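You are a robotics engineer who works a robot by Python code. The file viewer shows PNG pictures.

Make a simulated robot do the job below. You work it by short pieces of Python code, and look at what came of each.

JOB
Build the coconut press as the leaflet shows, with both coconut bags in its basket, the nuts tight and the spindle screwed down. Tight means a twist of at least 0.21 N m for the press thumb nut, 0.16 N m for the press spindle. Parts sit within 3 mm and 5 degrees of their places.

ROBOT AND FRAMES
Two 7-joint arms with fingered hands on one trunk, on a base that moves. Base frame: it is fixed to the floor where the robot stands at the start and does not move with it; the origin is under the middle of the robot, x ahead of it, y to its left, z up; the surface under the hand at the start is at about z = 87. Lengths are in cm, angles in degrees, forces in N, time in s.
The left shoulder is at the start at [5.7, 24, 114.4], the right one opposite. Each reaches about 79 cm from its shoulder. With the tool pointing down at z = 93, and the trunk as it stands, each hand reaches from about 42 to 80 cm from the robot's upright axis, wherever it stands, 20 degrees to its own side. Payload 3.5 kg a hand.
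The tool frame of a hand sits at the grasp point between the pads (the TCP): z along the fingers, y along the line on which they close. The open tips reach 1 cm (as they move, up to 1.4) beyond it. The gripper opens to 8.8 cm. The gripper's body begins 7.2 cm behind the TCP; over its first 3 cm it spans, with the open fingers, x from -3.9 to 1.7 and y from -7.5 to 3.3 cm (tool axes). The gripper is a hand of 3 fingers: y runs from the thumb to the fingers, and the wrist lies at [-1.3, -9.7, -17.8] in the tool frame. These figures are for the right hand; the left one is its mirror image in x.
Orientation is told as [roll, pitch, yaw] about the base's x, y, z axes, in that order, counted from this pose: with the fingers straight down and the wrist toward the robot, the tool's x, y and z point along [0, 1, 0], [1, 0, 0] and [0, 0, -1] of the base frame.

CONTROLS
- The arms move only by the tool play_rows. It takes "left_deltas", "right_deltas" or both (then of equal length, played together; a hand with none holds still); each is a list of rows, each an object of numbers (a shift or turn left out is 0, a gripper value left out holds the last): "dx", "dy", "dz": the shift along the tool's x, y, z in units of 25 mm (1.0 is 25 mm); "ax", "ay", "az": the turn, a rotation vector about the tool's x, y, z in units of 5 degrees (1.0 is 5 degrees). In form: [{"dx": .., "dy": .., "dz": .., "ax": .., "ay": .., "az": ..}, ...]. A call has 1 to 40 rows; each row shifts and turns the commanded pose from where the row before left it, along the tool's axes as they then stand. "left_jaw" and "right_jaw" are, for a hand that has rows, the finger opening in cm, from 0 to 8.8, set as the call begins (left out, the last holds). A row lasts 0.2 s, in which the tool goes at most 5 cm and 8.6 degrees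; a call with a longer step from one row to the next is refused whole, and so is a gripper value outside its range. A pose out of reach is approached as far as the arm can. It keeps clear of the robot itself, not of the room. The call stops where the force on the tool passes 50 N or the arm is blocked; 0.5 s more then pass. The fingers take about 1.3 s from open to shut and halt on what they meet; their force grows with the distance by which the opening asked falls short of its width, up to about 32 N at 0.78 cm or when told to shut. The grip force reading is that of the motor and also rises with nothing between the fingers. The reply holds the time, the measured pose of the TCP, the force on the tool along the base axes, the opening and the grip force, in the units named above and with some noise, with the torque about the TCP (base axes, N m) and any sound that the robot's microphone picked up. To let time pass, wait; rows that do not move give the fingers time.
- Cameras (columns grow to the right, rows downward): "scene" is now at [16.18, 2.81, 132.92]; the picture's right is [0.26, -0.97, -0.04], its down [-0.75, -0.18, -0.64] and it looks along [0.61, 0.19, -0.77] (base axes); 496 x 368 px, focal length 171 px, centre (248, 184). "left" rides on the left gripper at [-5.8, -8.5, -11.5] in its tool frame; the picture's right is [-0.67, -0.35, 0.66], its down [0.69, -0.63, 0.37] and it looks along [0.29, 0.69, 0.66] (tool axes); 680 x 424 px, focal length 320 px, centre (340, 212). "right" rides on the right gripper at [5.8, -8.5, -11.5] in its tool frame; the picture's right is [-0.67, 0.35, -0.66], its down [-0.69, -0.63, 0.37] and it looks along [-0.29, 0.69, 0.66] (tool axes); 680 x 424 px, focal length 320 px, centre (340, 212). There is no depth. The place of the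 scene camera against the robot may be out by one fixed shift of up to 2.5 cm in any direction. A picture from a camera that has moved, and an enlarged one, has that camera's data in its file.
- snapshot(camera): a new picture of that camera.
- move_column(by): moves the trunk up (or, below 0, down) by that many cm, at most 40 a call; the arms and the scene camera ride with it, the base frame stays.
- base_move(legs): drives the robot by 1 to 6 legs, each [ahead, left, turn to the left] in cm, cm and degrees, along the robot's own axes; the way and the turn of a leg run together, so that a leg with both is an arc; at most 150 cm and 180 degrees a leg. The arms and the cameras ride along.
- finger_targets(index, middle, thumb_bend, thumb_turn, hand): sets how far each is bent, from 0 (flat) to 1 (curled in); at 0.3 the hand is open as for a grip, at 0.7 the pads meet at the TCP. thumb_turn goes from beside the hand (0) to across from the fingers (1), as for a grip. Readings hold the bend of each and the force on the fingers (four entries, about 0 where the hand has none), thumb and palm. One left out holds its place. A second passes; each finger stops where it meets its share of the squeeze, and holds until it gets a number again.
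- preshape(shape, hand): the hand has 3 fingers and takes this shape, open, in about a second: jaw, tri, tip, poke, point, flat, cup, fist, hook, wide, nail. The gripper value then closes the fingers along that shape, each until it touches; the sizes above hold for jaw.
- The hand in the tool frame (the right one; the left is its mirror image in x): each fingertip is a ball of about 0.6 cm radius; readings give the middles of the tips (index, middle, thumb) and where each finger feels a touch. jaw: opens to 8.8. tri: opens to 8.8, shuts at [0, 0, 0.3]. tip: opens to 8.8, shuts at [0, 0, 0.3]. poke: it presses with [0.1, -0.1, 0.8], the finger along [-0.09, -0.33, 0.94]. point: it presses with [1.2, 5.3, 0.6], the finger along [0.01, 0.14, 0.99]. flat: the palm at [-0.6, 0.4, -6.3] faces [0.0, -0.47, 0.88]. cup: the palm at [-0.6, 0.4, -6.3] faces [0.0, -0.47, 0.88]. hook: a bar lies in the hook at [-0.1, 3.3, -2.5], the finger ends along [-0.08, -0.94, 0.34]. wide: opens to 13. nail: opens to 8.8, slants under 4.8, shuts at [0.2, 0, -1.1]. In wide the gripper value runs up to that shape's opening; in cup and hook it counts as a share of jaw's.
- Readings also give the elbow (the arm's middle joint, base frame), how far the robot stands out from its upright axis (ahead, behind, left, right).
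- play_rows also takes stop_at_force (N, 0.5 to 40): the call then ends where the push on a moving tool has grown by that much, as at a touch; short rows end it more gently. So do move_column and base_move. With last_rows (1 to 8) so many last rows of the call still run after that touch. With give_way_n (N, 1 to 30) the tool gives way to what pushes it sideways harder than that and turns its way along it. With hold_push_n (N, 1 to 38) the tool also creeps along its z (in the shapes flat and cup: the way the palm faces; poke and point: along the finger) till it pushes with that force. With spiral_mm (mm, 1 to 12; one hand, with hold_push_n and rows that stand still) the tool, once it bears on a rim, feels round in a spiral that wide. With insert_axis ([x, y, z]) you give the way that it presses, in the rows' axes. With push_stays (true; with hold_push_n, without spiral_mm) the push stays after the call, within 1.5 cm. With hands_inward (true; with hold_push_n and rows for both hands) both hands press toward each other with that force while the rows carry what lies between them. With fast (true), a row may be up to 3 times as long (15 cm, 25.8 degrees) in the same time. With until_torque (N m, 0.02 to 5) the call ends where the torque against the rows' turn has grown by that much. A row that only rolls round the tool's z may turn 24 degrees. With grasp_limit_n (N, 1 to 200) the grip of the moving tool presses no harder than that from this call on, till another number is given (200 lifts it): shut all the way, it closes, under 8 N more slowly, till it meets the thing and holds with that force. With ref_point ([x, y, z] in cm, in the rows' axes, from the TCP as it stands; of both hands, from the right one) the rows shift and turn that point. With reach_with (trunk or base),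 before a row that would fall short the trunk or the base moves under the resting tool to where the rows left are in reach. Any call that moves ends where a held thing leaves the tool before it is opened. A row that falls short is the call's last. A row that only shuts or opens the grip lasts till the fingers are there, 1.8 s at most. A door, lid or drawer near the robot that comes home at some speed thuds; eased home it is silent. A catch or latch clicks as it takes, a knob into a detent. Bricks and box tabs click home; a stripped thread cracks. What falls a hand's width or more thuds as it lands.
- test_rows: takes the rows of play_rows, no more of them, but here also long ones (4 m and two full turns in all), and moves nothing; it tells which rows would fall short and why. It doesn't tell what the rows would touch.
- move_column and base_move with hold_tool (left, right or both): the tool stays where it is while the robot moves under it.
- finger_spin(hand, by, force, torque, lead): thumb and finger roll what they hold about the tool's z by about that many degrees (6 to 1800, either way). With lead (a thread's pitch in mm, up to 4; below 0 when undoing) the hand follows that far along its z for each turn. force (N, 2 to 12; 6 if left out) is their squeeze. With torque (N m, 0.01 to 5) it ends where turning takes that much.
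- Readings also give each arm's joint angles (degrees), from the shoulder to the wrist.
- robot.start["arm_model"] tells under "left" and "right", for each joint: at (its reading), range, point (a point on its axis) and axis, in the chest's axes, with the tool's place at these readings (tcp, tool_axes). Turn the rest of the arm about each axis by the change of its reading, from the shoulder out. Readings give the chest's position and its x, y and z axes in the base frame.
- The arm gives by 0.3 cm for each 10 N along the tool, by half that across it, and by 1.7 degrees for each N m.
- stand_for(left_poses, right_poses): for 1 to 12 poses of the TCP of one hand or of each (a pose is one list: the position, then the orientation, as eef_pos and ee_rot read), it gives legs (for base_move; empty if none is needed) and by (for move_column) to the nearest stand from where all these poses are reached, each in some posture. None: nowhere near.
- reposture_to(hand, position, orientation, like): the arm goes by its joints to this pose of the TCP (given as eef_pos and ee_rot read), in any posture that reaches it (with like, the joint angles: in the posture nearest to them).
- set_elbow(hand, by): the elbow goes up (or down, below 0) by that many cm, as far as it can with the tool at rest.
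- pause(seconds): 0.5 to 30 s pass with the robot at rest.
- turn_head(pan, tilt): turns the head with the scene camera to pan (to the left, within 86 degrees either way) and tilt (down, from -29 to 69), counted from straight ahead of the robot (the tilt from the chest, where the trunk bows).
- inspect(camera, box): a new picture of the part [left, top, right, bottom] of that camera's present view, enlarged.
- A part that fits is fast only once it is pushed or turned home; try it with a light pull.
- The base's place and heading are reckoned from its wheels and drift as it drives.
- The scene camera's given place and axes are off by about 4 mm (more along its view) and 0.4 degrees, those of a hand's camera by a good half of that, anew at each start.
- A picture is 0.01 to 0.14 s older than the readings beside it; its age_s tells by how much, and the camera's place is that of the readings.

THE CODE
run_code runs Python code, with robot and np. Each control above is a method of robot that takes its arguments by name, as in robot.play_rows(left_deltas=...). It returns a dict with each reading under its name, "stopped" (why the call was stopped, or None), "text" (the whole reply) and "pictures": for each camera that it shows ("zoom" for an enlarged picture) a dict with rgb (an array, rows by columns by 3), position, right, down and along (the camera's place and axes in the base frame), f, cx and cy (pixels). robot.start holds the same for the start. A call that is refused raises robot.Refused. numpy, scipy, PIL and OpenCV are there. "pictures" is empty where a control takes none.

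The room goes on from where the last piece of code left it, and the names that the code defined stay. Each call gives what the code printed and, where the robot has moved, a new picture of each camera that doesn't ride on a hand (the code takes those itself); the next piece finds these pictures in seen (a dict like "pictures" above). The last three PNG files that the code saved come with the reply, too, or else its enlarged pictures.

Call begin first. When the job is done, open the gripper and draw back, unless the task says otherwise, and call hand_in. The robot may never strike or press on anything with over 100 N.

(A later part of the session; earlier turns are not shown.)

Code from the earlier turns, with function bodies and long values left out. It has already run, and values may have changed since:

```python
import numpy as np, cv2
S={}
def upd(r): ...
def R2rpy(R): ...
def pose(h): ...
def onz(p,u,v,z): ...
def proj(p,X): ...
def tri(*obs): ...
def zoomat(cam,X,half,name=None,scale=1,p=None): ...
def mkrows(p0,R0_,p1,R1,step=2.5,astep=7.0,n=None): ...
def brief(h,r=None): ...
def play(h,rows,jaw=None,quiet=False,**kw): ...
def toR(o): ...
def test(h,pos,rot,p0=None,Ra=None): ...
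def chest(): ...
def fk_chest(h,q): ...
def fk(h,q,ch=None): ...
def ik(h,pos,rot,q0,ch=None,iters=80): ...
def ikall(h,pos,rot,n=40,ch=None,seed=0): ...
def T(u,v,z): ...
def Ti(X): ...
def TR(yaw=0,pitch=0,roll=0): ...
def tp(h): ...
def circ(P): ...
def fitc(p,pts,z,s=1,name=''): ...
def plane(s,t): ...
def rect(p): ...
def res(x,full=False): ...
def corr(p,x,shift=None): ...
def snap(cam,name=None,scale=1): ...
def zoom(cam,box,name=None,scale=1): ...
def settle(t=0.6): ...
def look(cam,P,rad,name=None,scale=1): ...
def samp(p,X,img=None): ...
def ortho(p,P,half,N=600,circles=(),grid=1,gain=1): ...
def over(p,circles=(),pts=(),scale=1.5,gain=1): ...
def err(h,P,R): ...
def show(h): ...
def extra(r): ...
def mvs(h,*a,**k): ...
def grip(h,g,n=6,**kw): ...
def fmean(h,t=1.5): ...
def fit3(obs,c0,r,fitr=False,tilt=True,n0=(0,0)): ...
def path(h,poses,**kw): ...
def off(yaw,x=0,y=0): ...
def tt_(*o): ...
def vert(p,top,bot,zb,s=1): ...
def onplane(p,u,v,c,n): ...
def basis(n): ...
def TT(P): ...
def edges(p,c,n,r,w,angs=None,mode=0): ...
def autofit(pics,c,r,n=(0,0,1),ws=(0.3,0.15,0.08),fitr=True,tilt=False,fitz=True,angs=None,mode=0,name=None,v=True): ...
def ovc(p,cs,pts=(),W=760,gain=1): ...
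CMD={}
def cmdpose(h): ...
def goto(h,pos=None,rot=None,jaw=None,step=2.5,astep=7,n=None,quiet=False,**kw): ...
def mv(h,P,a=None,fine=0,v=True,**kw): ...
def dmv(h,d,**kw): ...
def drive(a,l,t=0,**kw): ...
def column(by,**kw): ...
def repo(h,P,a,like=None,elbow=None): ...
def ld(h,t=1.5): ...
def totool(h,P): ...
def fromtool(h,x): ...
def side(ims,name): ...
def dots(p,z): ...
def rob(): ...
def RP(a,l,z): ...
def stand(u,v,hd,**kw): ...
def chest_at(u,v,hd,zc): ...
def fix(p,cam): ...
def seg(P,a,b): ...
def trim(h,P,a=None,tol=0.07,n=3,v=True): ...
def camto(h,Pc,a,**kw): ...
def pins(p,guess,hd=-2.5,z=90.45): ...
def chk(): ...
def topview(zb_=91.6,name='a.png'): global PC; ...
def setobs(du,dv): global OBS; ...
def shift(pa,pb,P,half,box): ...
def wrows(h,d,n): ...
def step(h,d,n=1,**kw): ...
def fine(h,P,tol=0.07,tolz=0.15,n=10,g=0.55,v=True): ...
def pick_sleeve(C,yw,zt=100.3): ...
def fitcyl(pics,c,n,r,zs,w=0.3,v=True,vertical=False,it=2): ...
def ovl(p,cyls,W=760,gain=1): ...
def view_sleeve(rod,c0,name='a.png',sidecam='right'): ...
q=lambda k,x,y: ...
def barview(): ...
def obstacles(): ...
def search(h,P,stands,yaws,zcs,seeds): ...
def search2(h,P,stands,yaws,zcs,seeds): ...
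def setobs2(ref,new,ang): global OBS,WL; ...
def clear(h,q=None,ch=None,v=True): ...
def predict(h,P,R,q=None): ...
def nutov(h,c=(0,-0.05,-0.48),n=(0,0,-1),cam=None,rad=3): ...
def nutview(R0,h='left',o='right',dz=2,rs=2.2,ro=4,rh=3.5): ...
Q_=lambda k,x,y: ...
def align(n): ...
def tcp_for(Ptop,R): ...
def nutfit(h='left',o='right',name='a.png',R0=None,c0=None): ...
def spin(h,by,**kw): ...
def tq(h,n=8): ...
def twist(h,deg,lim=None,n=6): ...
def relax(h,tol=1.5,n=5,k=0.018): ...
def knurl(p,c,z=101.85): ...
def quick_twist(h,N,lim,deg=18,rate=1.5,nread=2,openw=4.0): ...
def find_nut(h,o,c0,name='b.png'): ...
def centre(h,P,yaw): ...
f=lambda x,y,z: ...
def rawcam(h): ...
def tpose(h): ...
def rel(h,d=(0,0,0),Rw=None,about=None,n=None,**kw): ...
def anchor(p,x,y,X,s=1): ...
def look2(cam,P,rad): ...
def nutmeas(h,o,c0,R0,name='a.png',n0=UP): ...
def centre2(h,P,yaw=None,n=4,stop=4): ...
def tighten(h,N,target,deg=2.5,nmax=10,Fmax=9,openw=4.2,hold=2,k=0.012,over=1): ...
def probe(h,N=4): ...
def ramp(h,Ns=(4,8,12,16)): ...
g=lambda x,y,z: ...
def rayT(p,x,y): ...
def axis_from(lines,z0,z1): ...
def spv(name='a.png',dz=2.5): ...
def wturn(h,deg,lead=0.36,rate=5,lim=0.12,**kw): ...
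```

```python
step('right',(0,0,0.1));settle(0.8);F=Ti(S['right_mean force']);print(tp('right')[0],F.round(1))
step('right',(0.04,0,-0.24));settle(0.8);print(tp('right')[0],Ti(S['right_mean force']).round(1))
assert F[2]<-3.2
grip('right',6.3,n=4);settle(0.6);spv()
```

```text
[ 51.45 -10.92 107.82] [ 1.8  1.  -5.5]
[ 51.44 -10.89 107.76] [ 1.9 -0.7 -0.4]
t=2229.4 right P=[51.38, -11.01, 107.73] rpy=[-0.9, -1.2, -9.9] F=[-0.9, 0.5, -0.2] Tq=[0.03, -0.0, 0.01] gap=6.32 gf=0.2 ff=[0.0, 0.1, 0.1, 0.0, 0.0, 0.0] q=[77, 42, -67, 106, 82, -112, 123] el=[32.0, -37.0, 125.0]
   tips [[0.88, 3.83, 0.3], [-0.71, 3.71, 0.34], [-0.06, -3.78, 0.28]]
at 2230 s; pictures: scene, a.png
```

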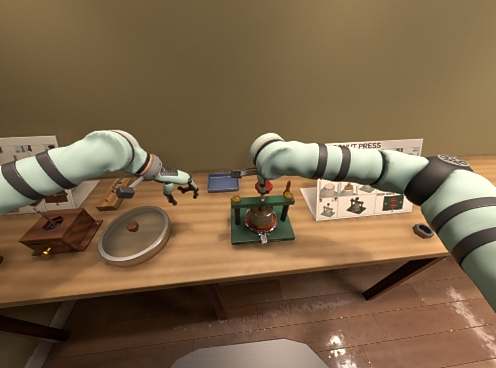

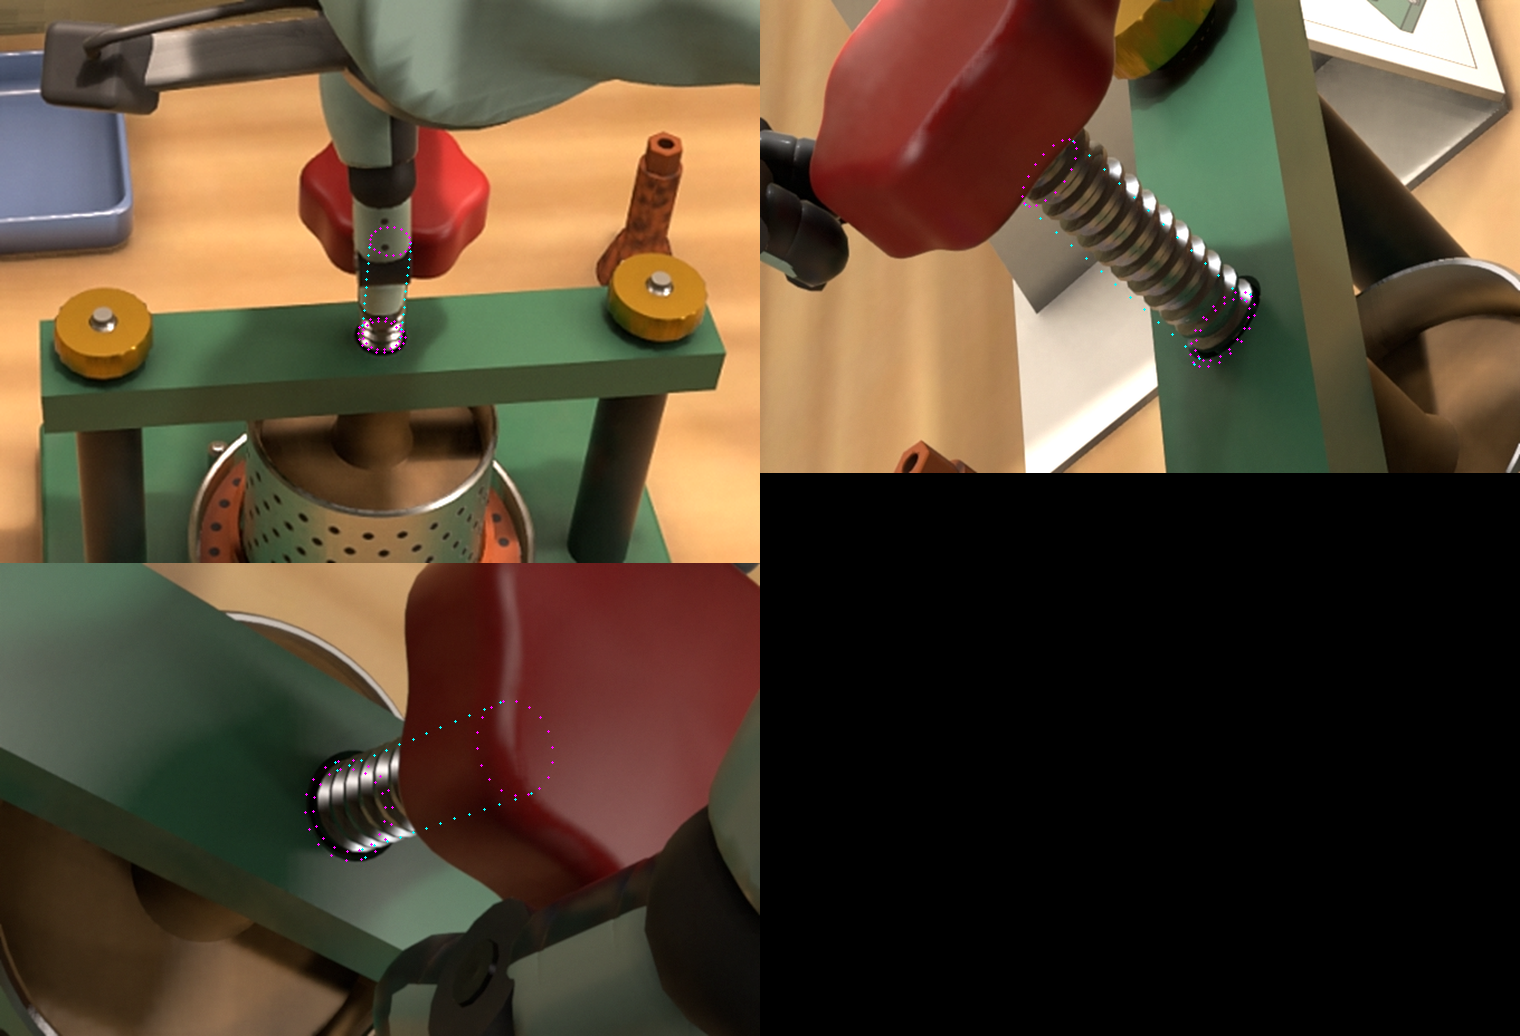

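```python
AX=np.array([51.42,-11.15]);ZS=[107.75];LEAD=[0.36];TOT=[45]
def stroke(h='right',deg=72,N=8,lim=0.1,y0=62):
    play(h,[{}],jaw=6.2,quiet=True)
    rel(h,np.r_[AX,ZS[0]]-tpose(h),TR(y0)@pose(h)[1].T,n=10)
    play(h,[{}]*3,jaw=0,grasp_limit_n=N,quiet=True)
    F0=Ti(S[h+'_ft_force']);ya=tp(h)[1][2];t=np.array(S[h+'_fingertips'])
    n=int(deg/6);r=play(h,[dict(az=6/5,dz=LEAD[0]*6/360/2.5)]*n,quiet=True,until_torque=lim);extra(r);settle(0.5)
    d=ya-tp(h)[1][2];TOT[0]+=d;ZS[0]-=LEAD[0]*d/360
    print('tot',round(TOT[0]),'turned',round(d),'z',tp(h)[0][2],'r',np.linalg.norm(t[:,:2],axis=1).round(2),'F0',F0.round(1),'F',Ti(S[h+'_mean force']).round(1),'Tz',Ti(S[h+'_ft_torque'])[2].round(2))
    CMD.pop(h,None);return r
for i in range(5):
    r=stroke()
    if r['stopped']: break
play('right',[{}]*2,jaw=6.2,quiet=True);settle(0.5);show('right');spv()
```

```text
tot 117 turned 72 z 107.75 r [2.91 3.23 3.14] F0 [ 0.1 -0.7  3.7] F [2.6 0.6 3.2] Tz 0.05
tot 189 turned 72 z 107.37 r [3.07 3.17 3.05] F0 [ 0.6  0.7 -0.3] F [3.  0.8 0.7] Tz 0.05
tot 261 turned 72 z 107.54 r [3.07 3.18 3.23] F0 [ 0.6  1.4 -0.7] F [2.8 0.9 0.8] Tz 0.03
tot 333 turned 72 z 107.5 r [3.04 3.19 3.06] F0 [ 0.3  2.9 -0.5] F [2.9 4.1 1.2] Tz 0.01
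tot 405 turned 72 z 107.47 r [3.07 3.19 3.09] F0 [1.5 0.2 0.5] F [4.1 3.4 0. ] Tz 0.07
t=2278.3 right P=[51.38, -11.13, 107.36] rpy=[0.3, -0.1, -10.2] F=[0.6, 0.1, 0.0] Tq=[0.04, 0.0, 0.0] gap=6.29 gf=0.0 ff=[0.0, 0.1, 0.1, 0.0, 0.0, 0.0] q=[80, 45, -72, 106, 83, -105, 123] el=[32.0, -38.0, 127.0]
at 2278 s; pictures: scene, a.png
```

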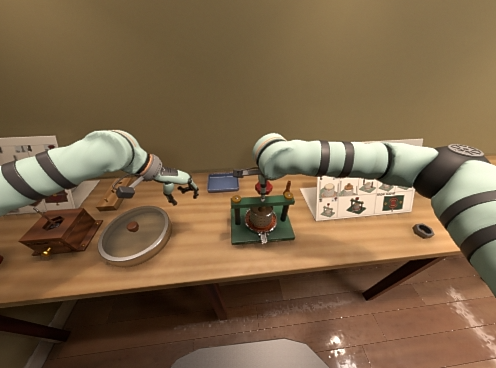

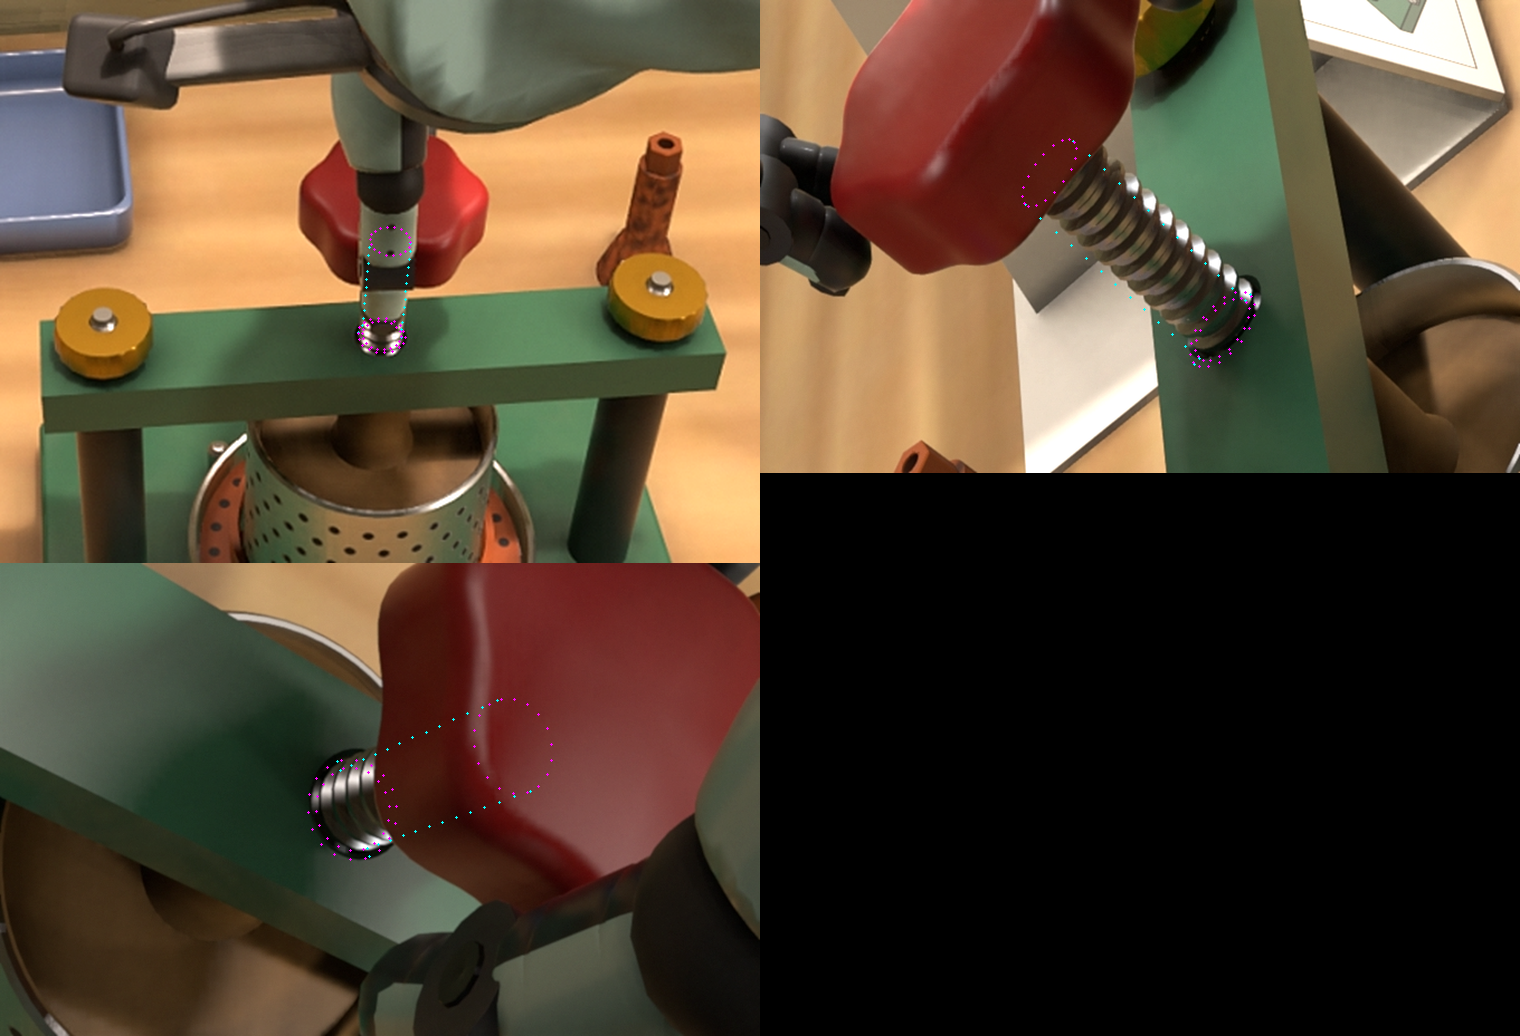

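```python
LEAD[0]=0.4;ZS[0]=107.33;AX=np.array([51.45,-11.12])
for i in range(14):
    if i%5==0:
        play('right',[{}],jaw=6.2,quiet=True)
        if Ti(S['right_elbow'])[2]>124.5: upd(robot.set_elbow(hand='right',by=-4));settle(0.5)
    r=stroke()
    if r['stopped'] or np.linalg.norm(Ti(S['right_mean force']))>8: break
play('right',[{}]*2,jaw=6.2,quiet=True);settle(0.5);show('right');spv()
```

```text
tot 477 turned 72 z 107.23 r [3.12 3.16 3.12] F0 [-0.1  0.3 -0.9] F [4.1 1.2 1.5] Tz 0.02
tot 548 turned 72 z 107.08 r [3.09 3.13 3.26] F0 [-1.8 -0.8  0.3] F [ 3.1 -0.3  1.3] Tz 0.07
tot 620 turned 72 z 107.11 r [3.16 3.2  3.1 ] F0 [-0.9  0.5  1.8] F [1.7 0.3 1.7] Tz 0.01
tot 692 turned 72 z 107.05 r [3.1  3.21 3.1 ] F0 [ 0.  -0.8  0.4] F [-0.3 -0.3  2.2] Tz 0.01
tot 764 turned 72 z 106.91 r [2.99 3.15 3.32] F0 [-0.1 -1.6  0.9] F [ 1.5 -2.7  1.6] Tz 0.05
tot 836 turned 72 z 106.9 r [3.12 3.11 3.09] F0 [-0.3  0.8 -0.6] F [3.2 1.6 1. ] Tz 0.04
tot 908 turned 72 z 106.74 r [3.17 3.17 3.02] F0 [ 1.2 -0.3 -0.2] F [ 0.4 -1.5  0.2] Tz 0.07
tot 980 turned 72 z 106.5 r [3.12 3.18 3.13] F0 [-0.3  0.6  0.5] F [-0.   1.3  1.3] Tz 0.04
tot 1052 turned 72 z 106.68 r [2.86 3.14 3.29] F0 [0.2 1.2 0.2] F [4.8 1.1 1.3] Tz 0.07
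tot 1124 turned 72 z 106.5 r [2.96 3.2  3.15] F0 [0.  0.1 0.6] F [4.  0.8 1. ] Tz 0.03
tot 1197 turned 72 z 106.36 r [3.13 3.23 3.14] F0 [ 0.7 -0.4 -0.4] F [2.3 1.2 1.7] Tz 0.05
tot 1268 turned 72 z 106.54 r [2.98 3.22 3.06] F0 [-0.3 -0.3  1.2] F [4.6 1.1 2.8] Tz 0.03
tot 1340 turned 72 z 106.13 r [3.07 3.09 3.18] F0 [ 0.6 -0.7 -0.4] F [ 2.6 -0.5  1.7] Tz 0.04
tot 1412 turned 72 z 106.09 r [3.08 3.02 3.16] F0 [-0.4 -1.   0.8] F [ 1.1 -2.6  0.8] Tz 0.02
t=2410.1 right P=[51.53, -11.21, 106.01] rpy=[-0.2, -0.2, -10.1] F=[0.4, 0.3, -0.1] Tq=[-0.02, 0.02, -0.02] gap=6.02 gf=0.0 ff=[0.0, 0.0, 0.0, 0.0, 0.0, 0.0] q=[75, 42, -69, 105, 80, -108, 122] el=[32.0, -38.0, 124.0]
at 2410 s; pictures: scene, a.png
```

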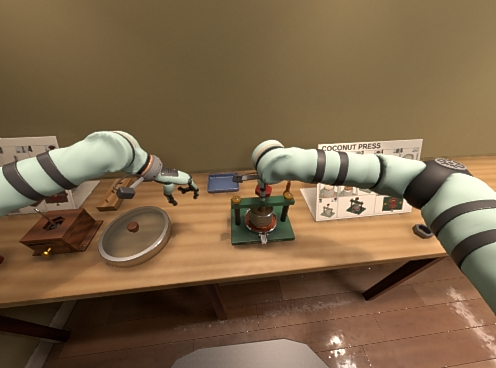

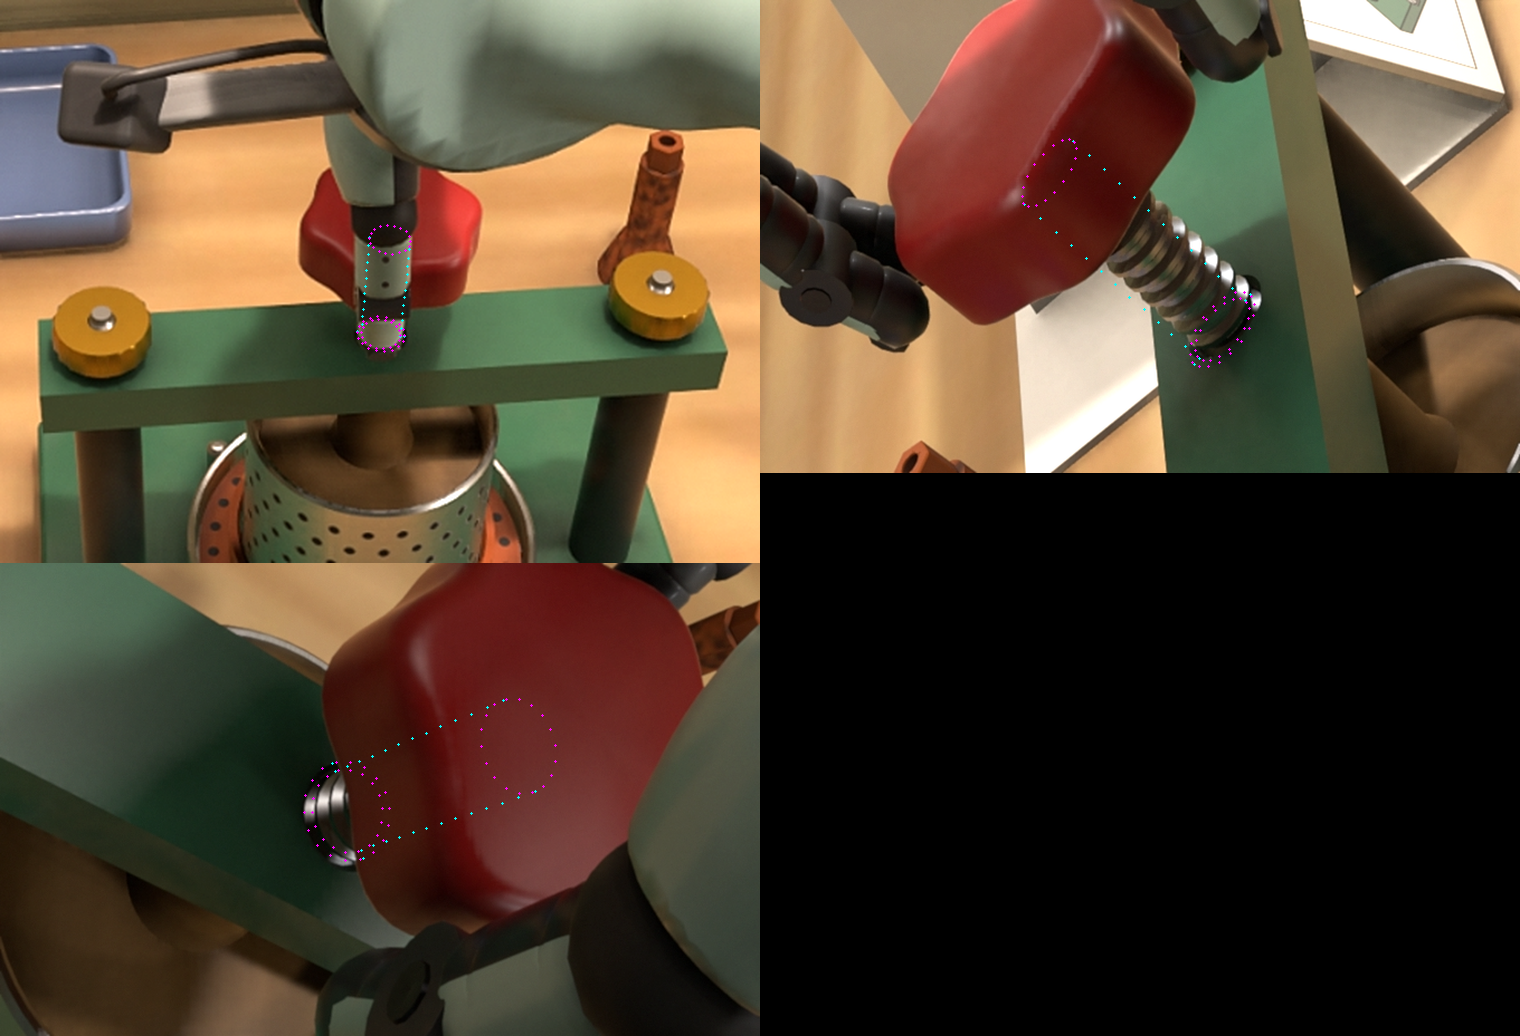

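```python
import inspect as _i
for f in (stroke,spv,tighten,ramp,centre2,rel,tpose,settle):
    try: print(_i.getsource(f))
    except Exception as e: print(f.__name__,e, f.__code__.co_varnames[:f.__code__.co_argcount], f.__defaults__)
print(AX,ZS,LEAD,TOT)
spv()
```

```text
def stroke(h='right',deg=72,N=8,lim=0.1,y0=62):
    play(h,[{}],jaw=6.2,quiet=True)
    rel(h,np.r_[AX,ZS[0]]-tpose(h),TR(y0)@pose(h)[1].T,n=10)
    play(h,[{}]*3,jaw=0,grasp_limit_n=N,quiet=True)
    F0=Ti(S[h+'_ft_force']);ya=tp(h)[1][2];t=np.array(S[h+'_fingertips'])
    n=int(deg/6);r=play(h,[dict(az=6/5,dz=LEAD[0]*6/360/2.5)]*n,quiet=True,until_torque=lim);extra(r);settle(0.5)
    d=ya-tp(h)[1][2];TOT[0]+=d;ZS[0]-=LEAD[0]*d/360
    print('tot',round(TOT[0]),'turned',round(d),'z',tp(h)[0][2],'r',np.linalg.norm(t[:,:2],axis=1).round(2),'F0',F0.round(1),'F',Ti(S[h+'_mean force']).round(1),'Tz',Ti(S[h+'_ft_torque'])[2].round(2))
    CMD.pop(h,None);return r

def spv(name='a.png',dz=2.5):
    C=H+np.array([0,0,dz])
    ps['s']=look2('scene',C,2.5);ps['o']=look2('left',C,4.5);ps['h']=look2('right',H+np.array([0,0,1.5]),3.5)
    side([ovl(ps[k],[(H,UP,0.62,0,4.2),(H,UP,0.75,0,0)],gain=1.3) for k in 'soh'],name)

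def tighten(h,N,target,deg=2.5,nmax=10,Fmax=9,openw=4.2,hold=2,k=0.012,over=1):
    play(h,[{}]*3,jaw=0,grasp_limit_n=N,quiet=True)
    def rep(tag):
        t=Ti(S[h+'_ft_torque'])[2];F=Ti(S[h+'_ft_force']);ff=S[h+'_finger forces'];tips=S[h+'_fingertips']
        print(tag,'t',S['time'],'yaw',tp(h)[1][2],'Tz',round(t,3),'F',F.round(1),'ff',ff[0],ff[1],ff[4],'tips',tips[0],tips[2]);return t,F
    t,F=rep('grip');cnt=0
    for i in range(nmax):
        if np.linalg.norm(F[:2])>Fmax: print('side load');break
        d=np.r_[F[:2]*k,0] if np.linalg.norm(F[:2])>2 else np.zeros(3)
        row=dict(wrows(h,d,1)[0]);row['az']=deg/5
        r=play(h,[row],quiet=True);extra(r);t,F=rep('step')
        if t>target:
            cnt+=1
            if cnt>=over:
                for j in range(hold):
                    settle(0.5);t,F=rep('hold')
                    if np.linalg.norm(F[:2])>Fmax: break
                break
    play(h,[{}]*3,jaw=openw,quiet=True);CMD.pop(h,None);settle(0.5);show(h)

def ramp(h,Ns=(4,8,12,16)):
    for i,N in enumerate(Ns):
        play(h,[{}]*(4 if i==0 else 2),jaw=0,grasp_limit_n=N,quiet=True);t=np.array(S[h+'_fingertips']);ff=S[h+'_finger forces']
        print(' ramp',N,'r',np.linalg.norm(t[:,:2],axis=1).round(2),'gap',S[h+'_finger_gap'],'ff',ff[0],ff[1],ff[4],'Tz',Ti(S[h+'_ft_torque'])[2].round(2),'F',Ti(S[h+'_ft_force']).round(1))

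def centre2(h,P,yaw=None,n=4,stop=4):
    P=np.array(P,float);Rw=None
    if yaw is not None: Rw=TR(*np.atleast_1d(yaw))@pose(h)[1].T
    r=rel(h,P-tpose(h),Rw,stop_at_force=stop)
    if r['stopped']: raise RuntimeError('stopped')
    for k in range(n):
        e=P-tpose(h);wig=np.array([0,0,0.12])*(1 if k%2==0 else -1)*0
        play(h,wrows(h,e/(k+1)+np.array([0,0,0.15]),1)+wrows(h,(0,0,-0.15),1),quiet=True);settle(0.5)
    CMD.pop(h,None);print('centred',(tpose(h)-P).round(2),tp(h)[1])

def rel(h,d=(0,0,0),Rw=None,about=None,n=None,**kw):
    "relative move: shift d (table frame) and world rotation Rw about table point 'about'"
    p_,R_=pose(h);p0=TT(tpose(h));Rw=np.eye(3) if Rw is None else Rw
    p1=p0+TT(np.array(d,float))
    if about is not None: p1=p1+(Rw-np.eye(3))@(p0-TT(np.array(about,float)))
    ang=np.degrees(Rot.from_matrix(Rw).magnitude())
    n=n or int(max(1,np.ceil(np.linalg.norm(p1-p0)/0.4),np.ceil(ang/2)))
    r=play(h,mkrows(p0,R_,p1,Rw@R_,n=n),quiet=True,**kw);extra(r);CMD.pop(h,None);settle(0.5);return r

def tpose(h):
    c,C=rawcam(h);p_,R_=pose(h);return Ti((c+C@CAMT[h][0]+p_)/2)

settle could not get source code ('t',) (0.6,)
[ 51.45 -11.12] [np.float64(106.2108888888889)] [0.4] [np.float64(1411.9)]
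at 2410 s; pictures: a.png
```

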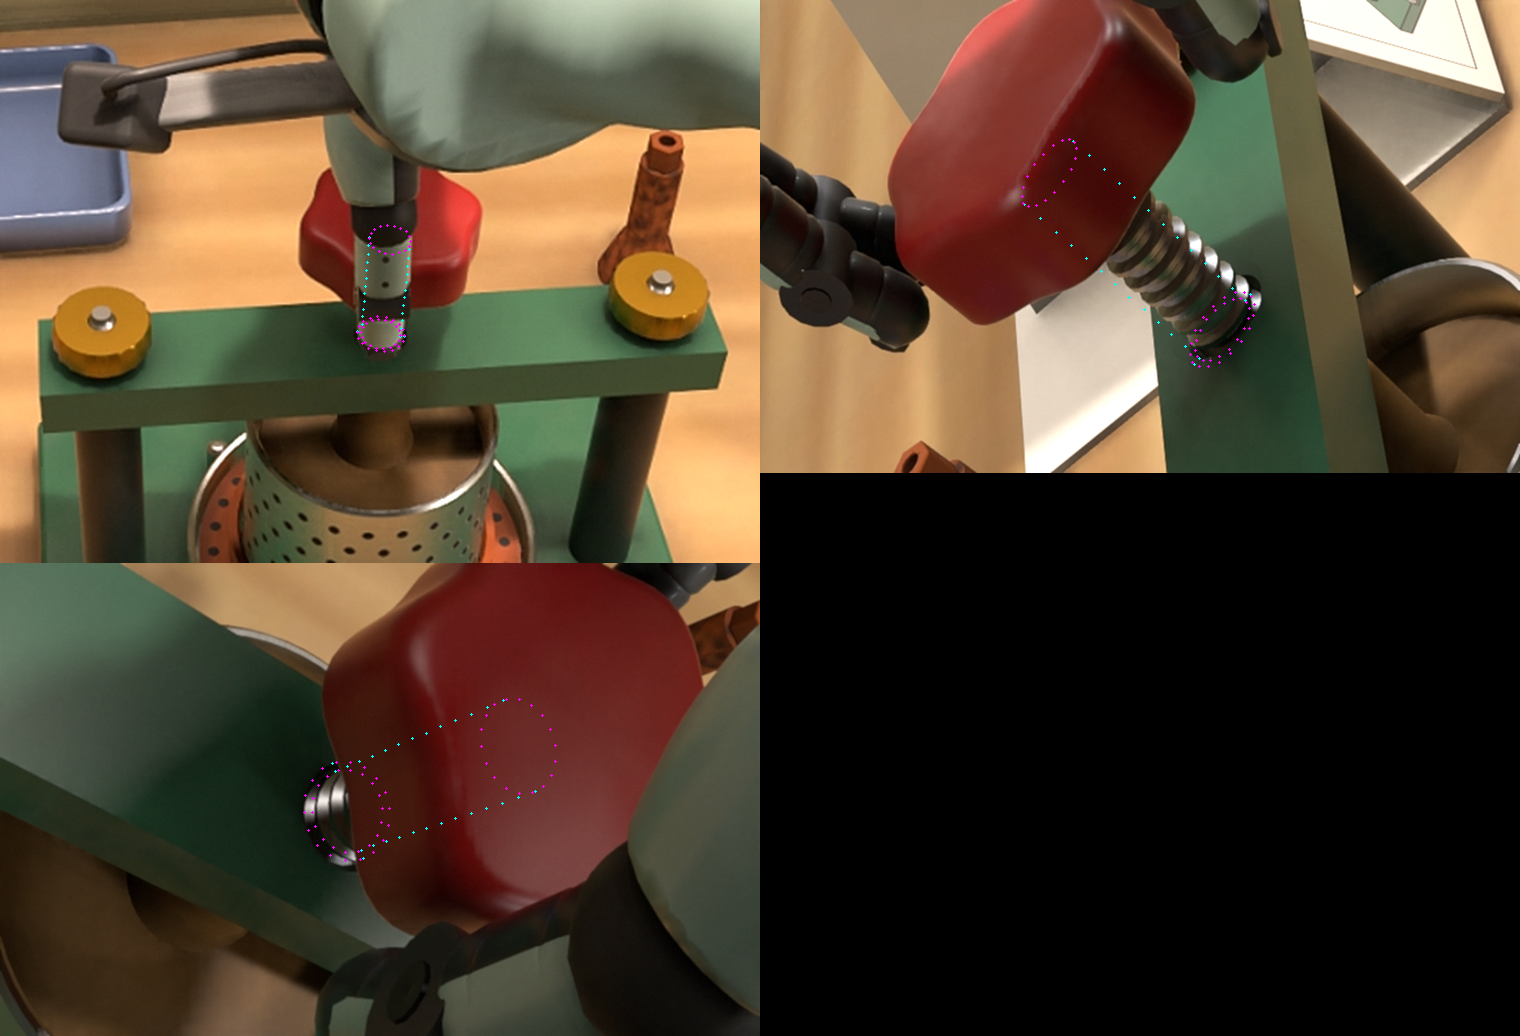

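```python
for i in range(6):
    el=S['right_elbow'] if 'right_elbow' in S else None
    r=stroke()
    print('   elbow',el)
    if r['stopped'] or np.linalg.norm(Ti(S['right_mean force']))>8: break
spv()
```

```text
!! stopped in row 5 (right hand): the torque grew by the amount asked; the commanded pose is now the measured one
tot 1434 turned 22 z 106.25 r [3.06 3.18 3.18] F0 [-0.4 -0.8  0.1] F [ 0.2 -1.3  2.2] Tz 0.17
   elbow [43.67, -23.77, 124.25]
at 2417 s; pictures: scene, a.png
```

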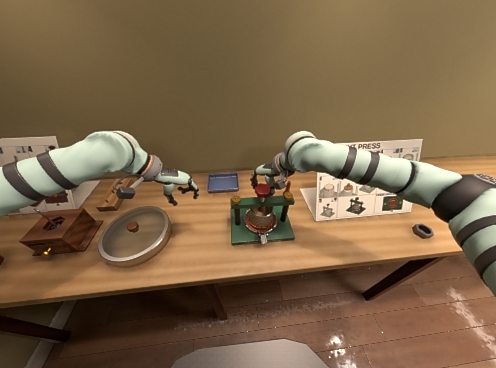

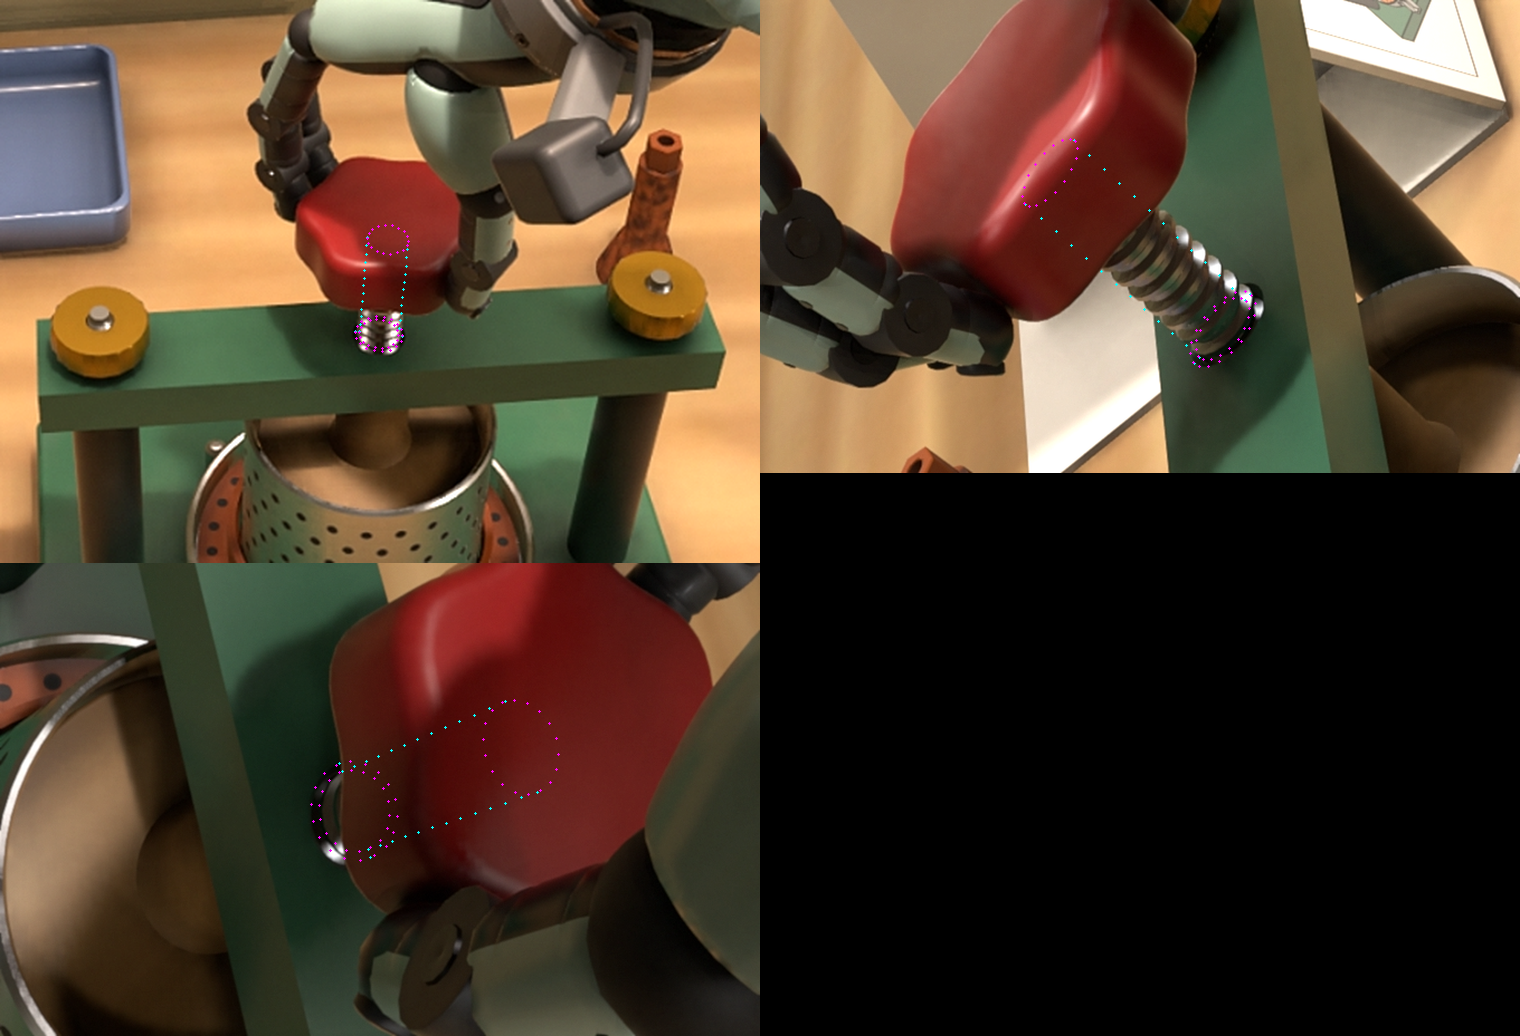

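```python
ramp('right',(10,13))
tighten('right',13,0.22,deg=1.5,nmax=8,over=2,openw=6.2)
spv()
```

```text
ramp 10 r [3.03 3.06 3.15] gap 4.87 ff 5.7 4.4 9.6 Tz 0.23 F [ 0.6 -0.6  2.4]
 ramp 13 r [3.03 3.06 3.19] gap 4.8 ff 6.8 5.3 12.6 Tz 0.22 F [-0.8 -1.6  2.3]
grip t 2418.9 yaw 40.0 Tz 0.18 F [-0.5 -0.5  1. ] ff 7.0 5.8 12.5 tips [0.7, 2.95, 0.28] [0.04, -3.14, 0.25]
step t 2419.5 yaw 38.4 Tz 0.23 F [-0.  -1.2  0.2] ff 7.0 5.5 11.9 tips [0.7, 2.95, 0.28] [0.08, -3.15, 0.18]
step t 2419.9 yaw 37.3 Tz 0.23 F [-0.2 -1.4  1.6] ff 6.5 6.3 11.5 tips [0.7, 2.95, 0.28] [0.08, -3.15, 0.18]
hold t 2420.4 yaw 37.3 Tz 0.17 F [1.  0.7 1.4] ff 6.8 6.5 11.2 tips [0.7, 2.95, 0.28] [0.08, -3.15, 0.18]
hold t 2420.9 yaw 37.3 Tz 0.2 F [-0.5  0.6  1.7] ff 6.9 6.4 11.2 tips [0.7, 2.95, 0.28] [0.08, -3.15, 0.18]
t=2423.0 right P=[51.44, -10.96, 106.2] rpy=[0.3, 0.4, 36.9] F=[-0.3, -0.3, -0.2] Tq=[0.0, 0.04, -0.01] gap=6.03 gf=0.1 ff=[0.1, 0.0, 0.1, 0.1, 0.0, 0.1] q=[68, 51, -61, 103, 83, -72, 52] el=[30.0, -42.0, 123.0]
at 2423 s; pictures: scene, a.png
```

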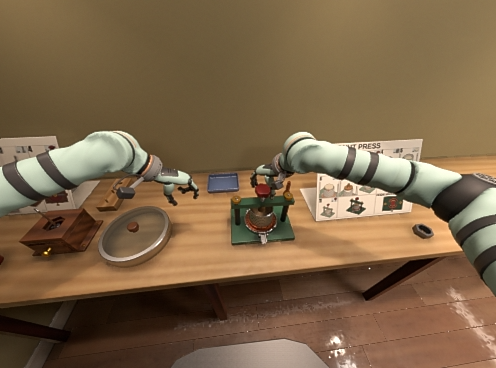

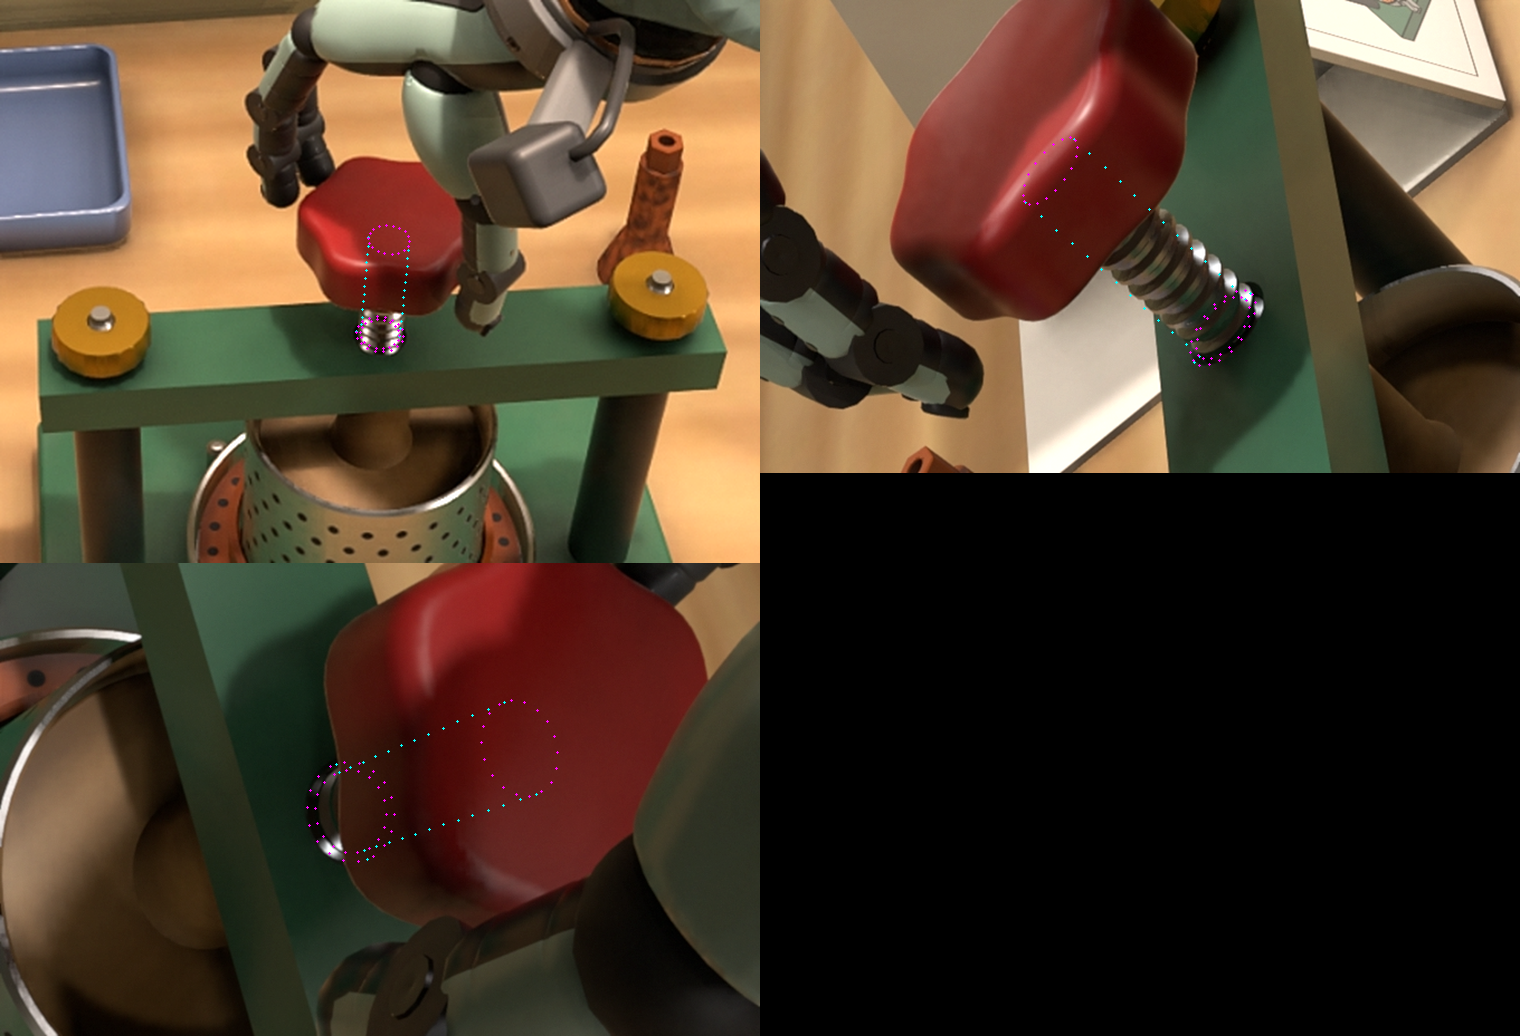

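```python
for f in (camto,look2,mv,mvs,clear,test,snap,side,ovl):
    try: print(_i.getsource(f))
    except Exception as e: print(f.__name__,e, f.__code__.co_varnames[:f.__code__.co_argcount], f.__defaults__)
r=robot.inspect(camera='scene',box=[310,130,430,225])
from PIL import Image
Image.fromarray(r['pictures']['zoom']['rgb']).save('b.png')
import os;print([f for f in os.listdir('.') if f.endswith('png')])
```

```text
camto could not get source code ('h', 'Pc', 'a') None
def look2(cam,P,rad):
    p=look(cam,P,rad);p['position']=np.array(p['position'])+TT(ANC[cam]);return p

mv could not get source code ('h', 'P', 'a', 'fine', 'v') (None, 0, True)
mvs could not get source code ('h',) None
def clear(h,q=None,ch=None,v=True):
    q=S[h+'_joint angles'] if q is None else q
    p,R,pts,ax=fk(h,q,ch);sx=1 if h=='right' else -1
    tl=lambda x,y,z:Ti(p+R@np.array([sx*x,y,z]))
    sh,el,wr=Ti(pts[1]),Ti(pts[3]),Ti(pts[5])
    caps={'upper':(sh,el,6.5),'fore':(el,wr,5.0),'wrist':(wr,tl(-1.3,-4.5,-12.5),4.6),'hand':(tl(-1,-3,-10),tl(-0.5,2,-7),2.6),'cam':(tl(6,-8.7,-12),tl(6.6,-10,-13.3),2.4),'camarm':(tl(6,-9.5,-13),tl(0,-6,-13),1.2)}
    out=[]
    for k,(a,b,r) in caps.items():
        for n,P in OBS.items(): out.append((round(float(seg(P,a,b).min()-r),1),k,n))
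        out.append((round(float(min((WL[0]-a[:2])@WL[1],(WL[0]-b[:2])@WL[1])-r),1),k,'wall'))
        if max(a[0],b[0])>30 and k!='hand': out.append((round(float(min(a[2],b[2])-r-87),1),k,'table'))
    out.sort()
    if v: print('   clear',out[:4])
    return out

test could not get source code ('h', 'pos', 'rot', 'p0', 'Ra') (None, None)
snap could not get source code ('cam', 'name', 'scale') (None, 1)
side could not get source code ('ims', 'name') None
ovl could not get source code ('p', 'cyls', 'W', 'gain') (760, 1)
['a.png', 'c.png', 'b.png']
at 2423 s; pictures: b.png
```

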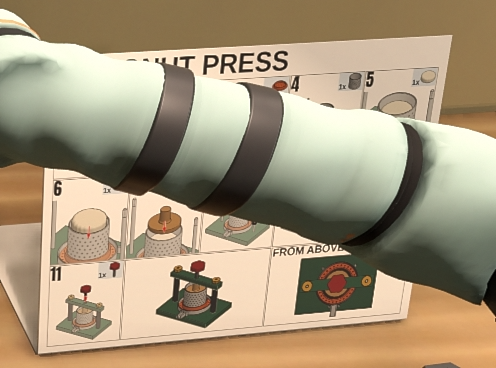

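```python
r=robot.inspect(camera='scene',box=[340,186,385,220]);Image.fromarray(r['pictures']['zoom']['rgb']).resize((992,736),Image.LANCZOS).save('b.png')
centre2('right',(51.45,-11.12,106.2),38,n=3)
ramp('right',(4,8,12,14))
tighten('right',14,0.235,deg=1.5,nmax=10,over=3,openw=6.2,hold=3)
spv()
```

```text
centred [0.03 0.09 0.02] [-0.2 -0.2 37.8]
 ramp 4 r [3.19 3.17 3.24] gap 4.97 ff 2.3 1.7 4.1 Tz 0.03 F [0.8 0.3 0.5]
 ramp 8 r [3.07 3.11 3.24] gap 4.87 ff 4.2 3.3 7.7 Tz -0.03 F [0.5 0.9 0.5]
 ramp 12 r [3.06 3.11 3.13] gap 4.79 ff 6.0 5.0 11.2 Tz 0.01 F [-1.1 -0.1  0.9]
 ramp 14 r [3.06 3.11 3.13] gap 4.73 ff 7.0 6.3 13.3 Tz 0.0 F [-0.4  0.3  0.8]
grip t 2431.7 yaw 37.8 Tz 0.01 F [-0.9 -0.6  0.1] ff 6.9 6.2 13.5 tips [0.78, 2.96, 0.3] [0.01, -3.13, 0.24]
step t 2432.2 yaw 36.4 Tz 0.03 F [-0.8 -0.1  0.9] ff 6.5 6.4 13.7 tips [0.78, 2.96, 0.3] [-0.03, -3.1, 0.22]
step t 2432.6 yaw 35.1 Tz 0.11 F [-1.6 -0.7  0.5] ff 6.1 6.2 14.1 tips [0.79, 2.87, 0.34] [-0.17, -3.04, 0.14]
step t 2433.0 yaw 34.0 Tz 0.18 F [-1.  -0.9 -0.2] ff 6.3 6.5 13.1 tips [0.79, 2.87, 0.34] [-0.07, -3.06, 0.18]
step t 2433.5 yaw 32.2 Tz 0.24 F [-0.5  1.4  0.5] ff 6.8 6.1 12.5 tips [0.79, 2.87, 0.34] [-0.19, -3.11, 0.23]
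step t 2434.4 yaw 30.7 Tz 0.28 F [ 0.2 -0.2 -0.4] ff 7.1 5.6 11.7 tips [0.81, 3.07, 0.28] [-0.13, -3.07, 0.23]
step t 2434.9 yaw 29.3 Tz 0.3 F [-0.2  1.4  0.7] ff 7.1 5.8 11.6 tips [0.81, 3.07, 0.28] [0.05, -3.12, 0.13]
hold t 2435.4 yaw 29.3 Tz 0.29 F [ 0.   0.9 -0.4] ff 7.1 5.8 11.7 tips [0.81, 3.07, 0.28] [0.05, -3.12, 0.13]
hold t 2435.9 yaw 29.3 Tz 0.29 F [-0.9  1.8  0.3] ff 7.2 5.8 11.8 tips [0.81, 3.07, 0.28] [0.05, -3.12, 0.13]
hold t 2436.4 yaw 29.3 Tz 0.26 F [0.2 1.9 0. ] ff 7.2 5.8 11.8 tips [0.81, 3.07, 0.28] [0.05, -3.12, 0.13]
t=2438.4 right P=[51.64, -11.27, 106.4] rpy=[-0.1, 0.1, 28.8] F=[0.5, -0.5, -0.1] Tq=[0.02, 0.02, -0.03] gap=6.26 gf=0.0 ff=[0.1, 0.1, 0.0, 0.0, 0.0, 0.0] q=[69, 50, -62, 105, 78, -77, 66] el=[30.0, -42.0, 123.0]
at 2438 s; pictures: scene, b.png, a.png
```

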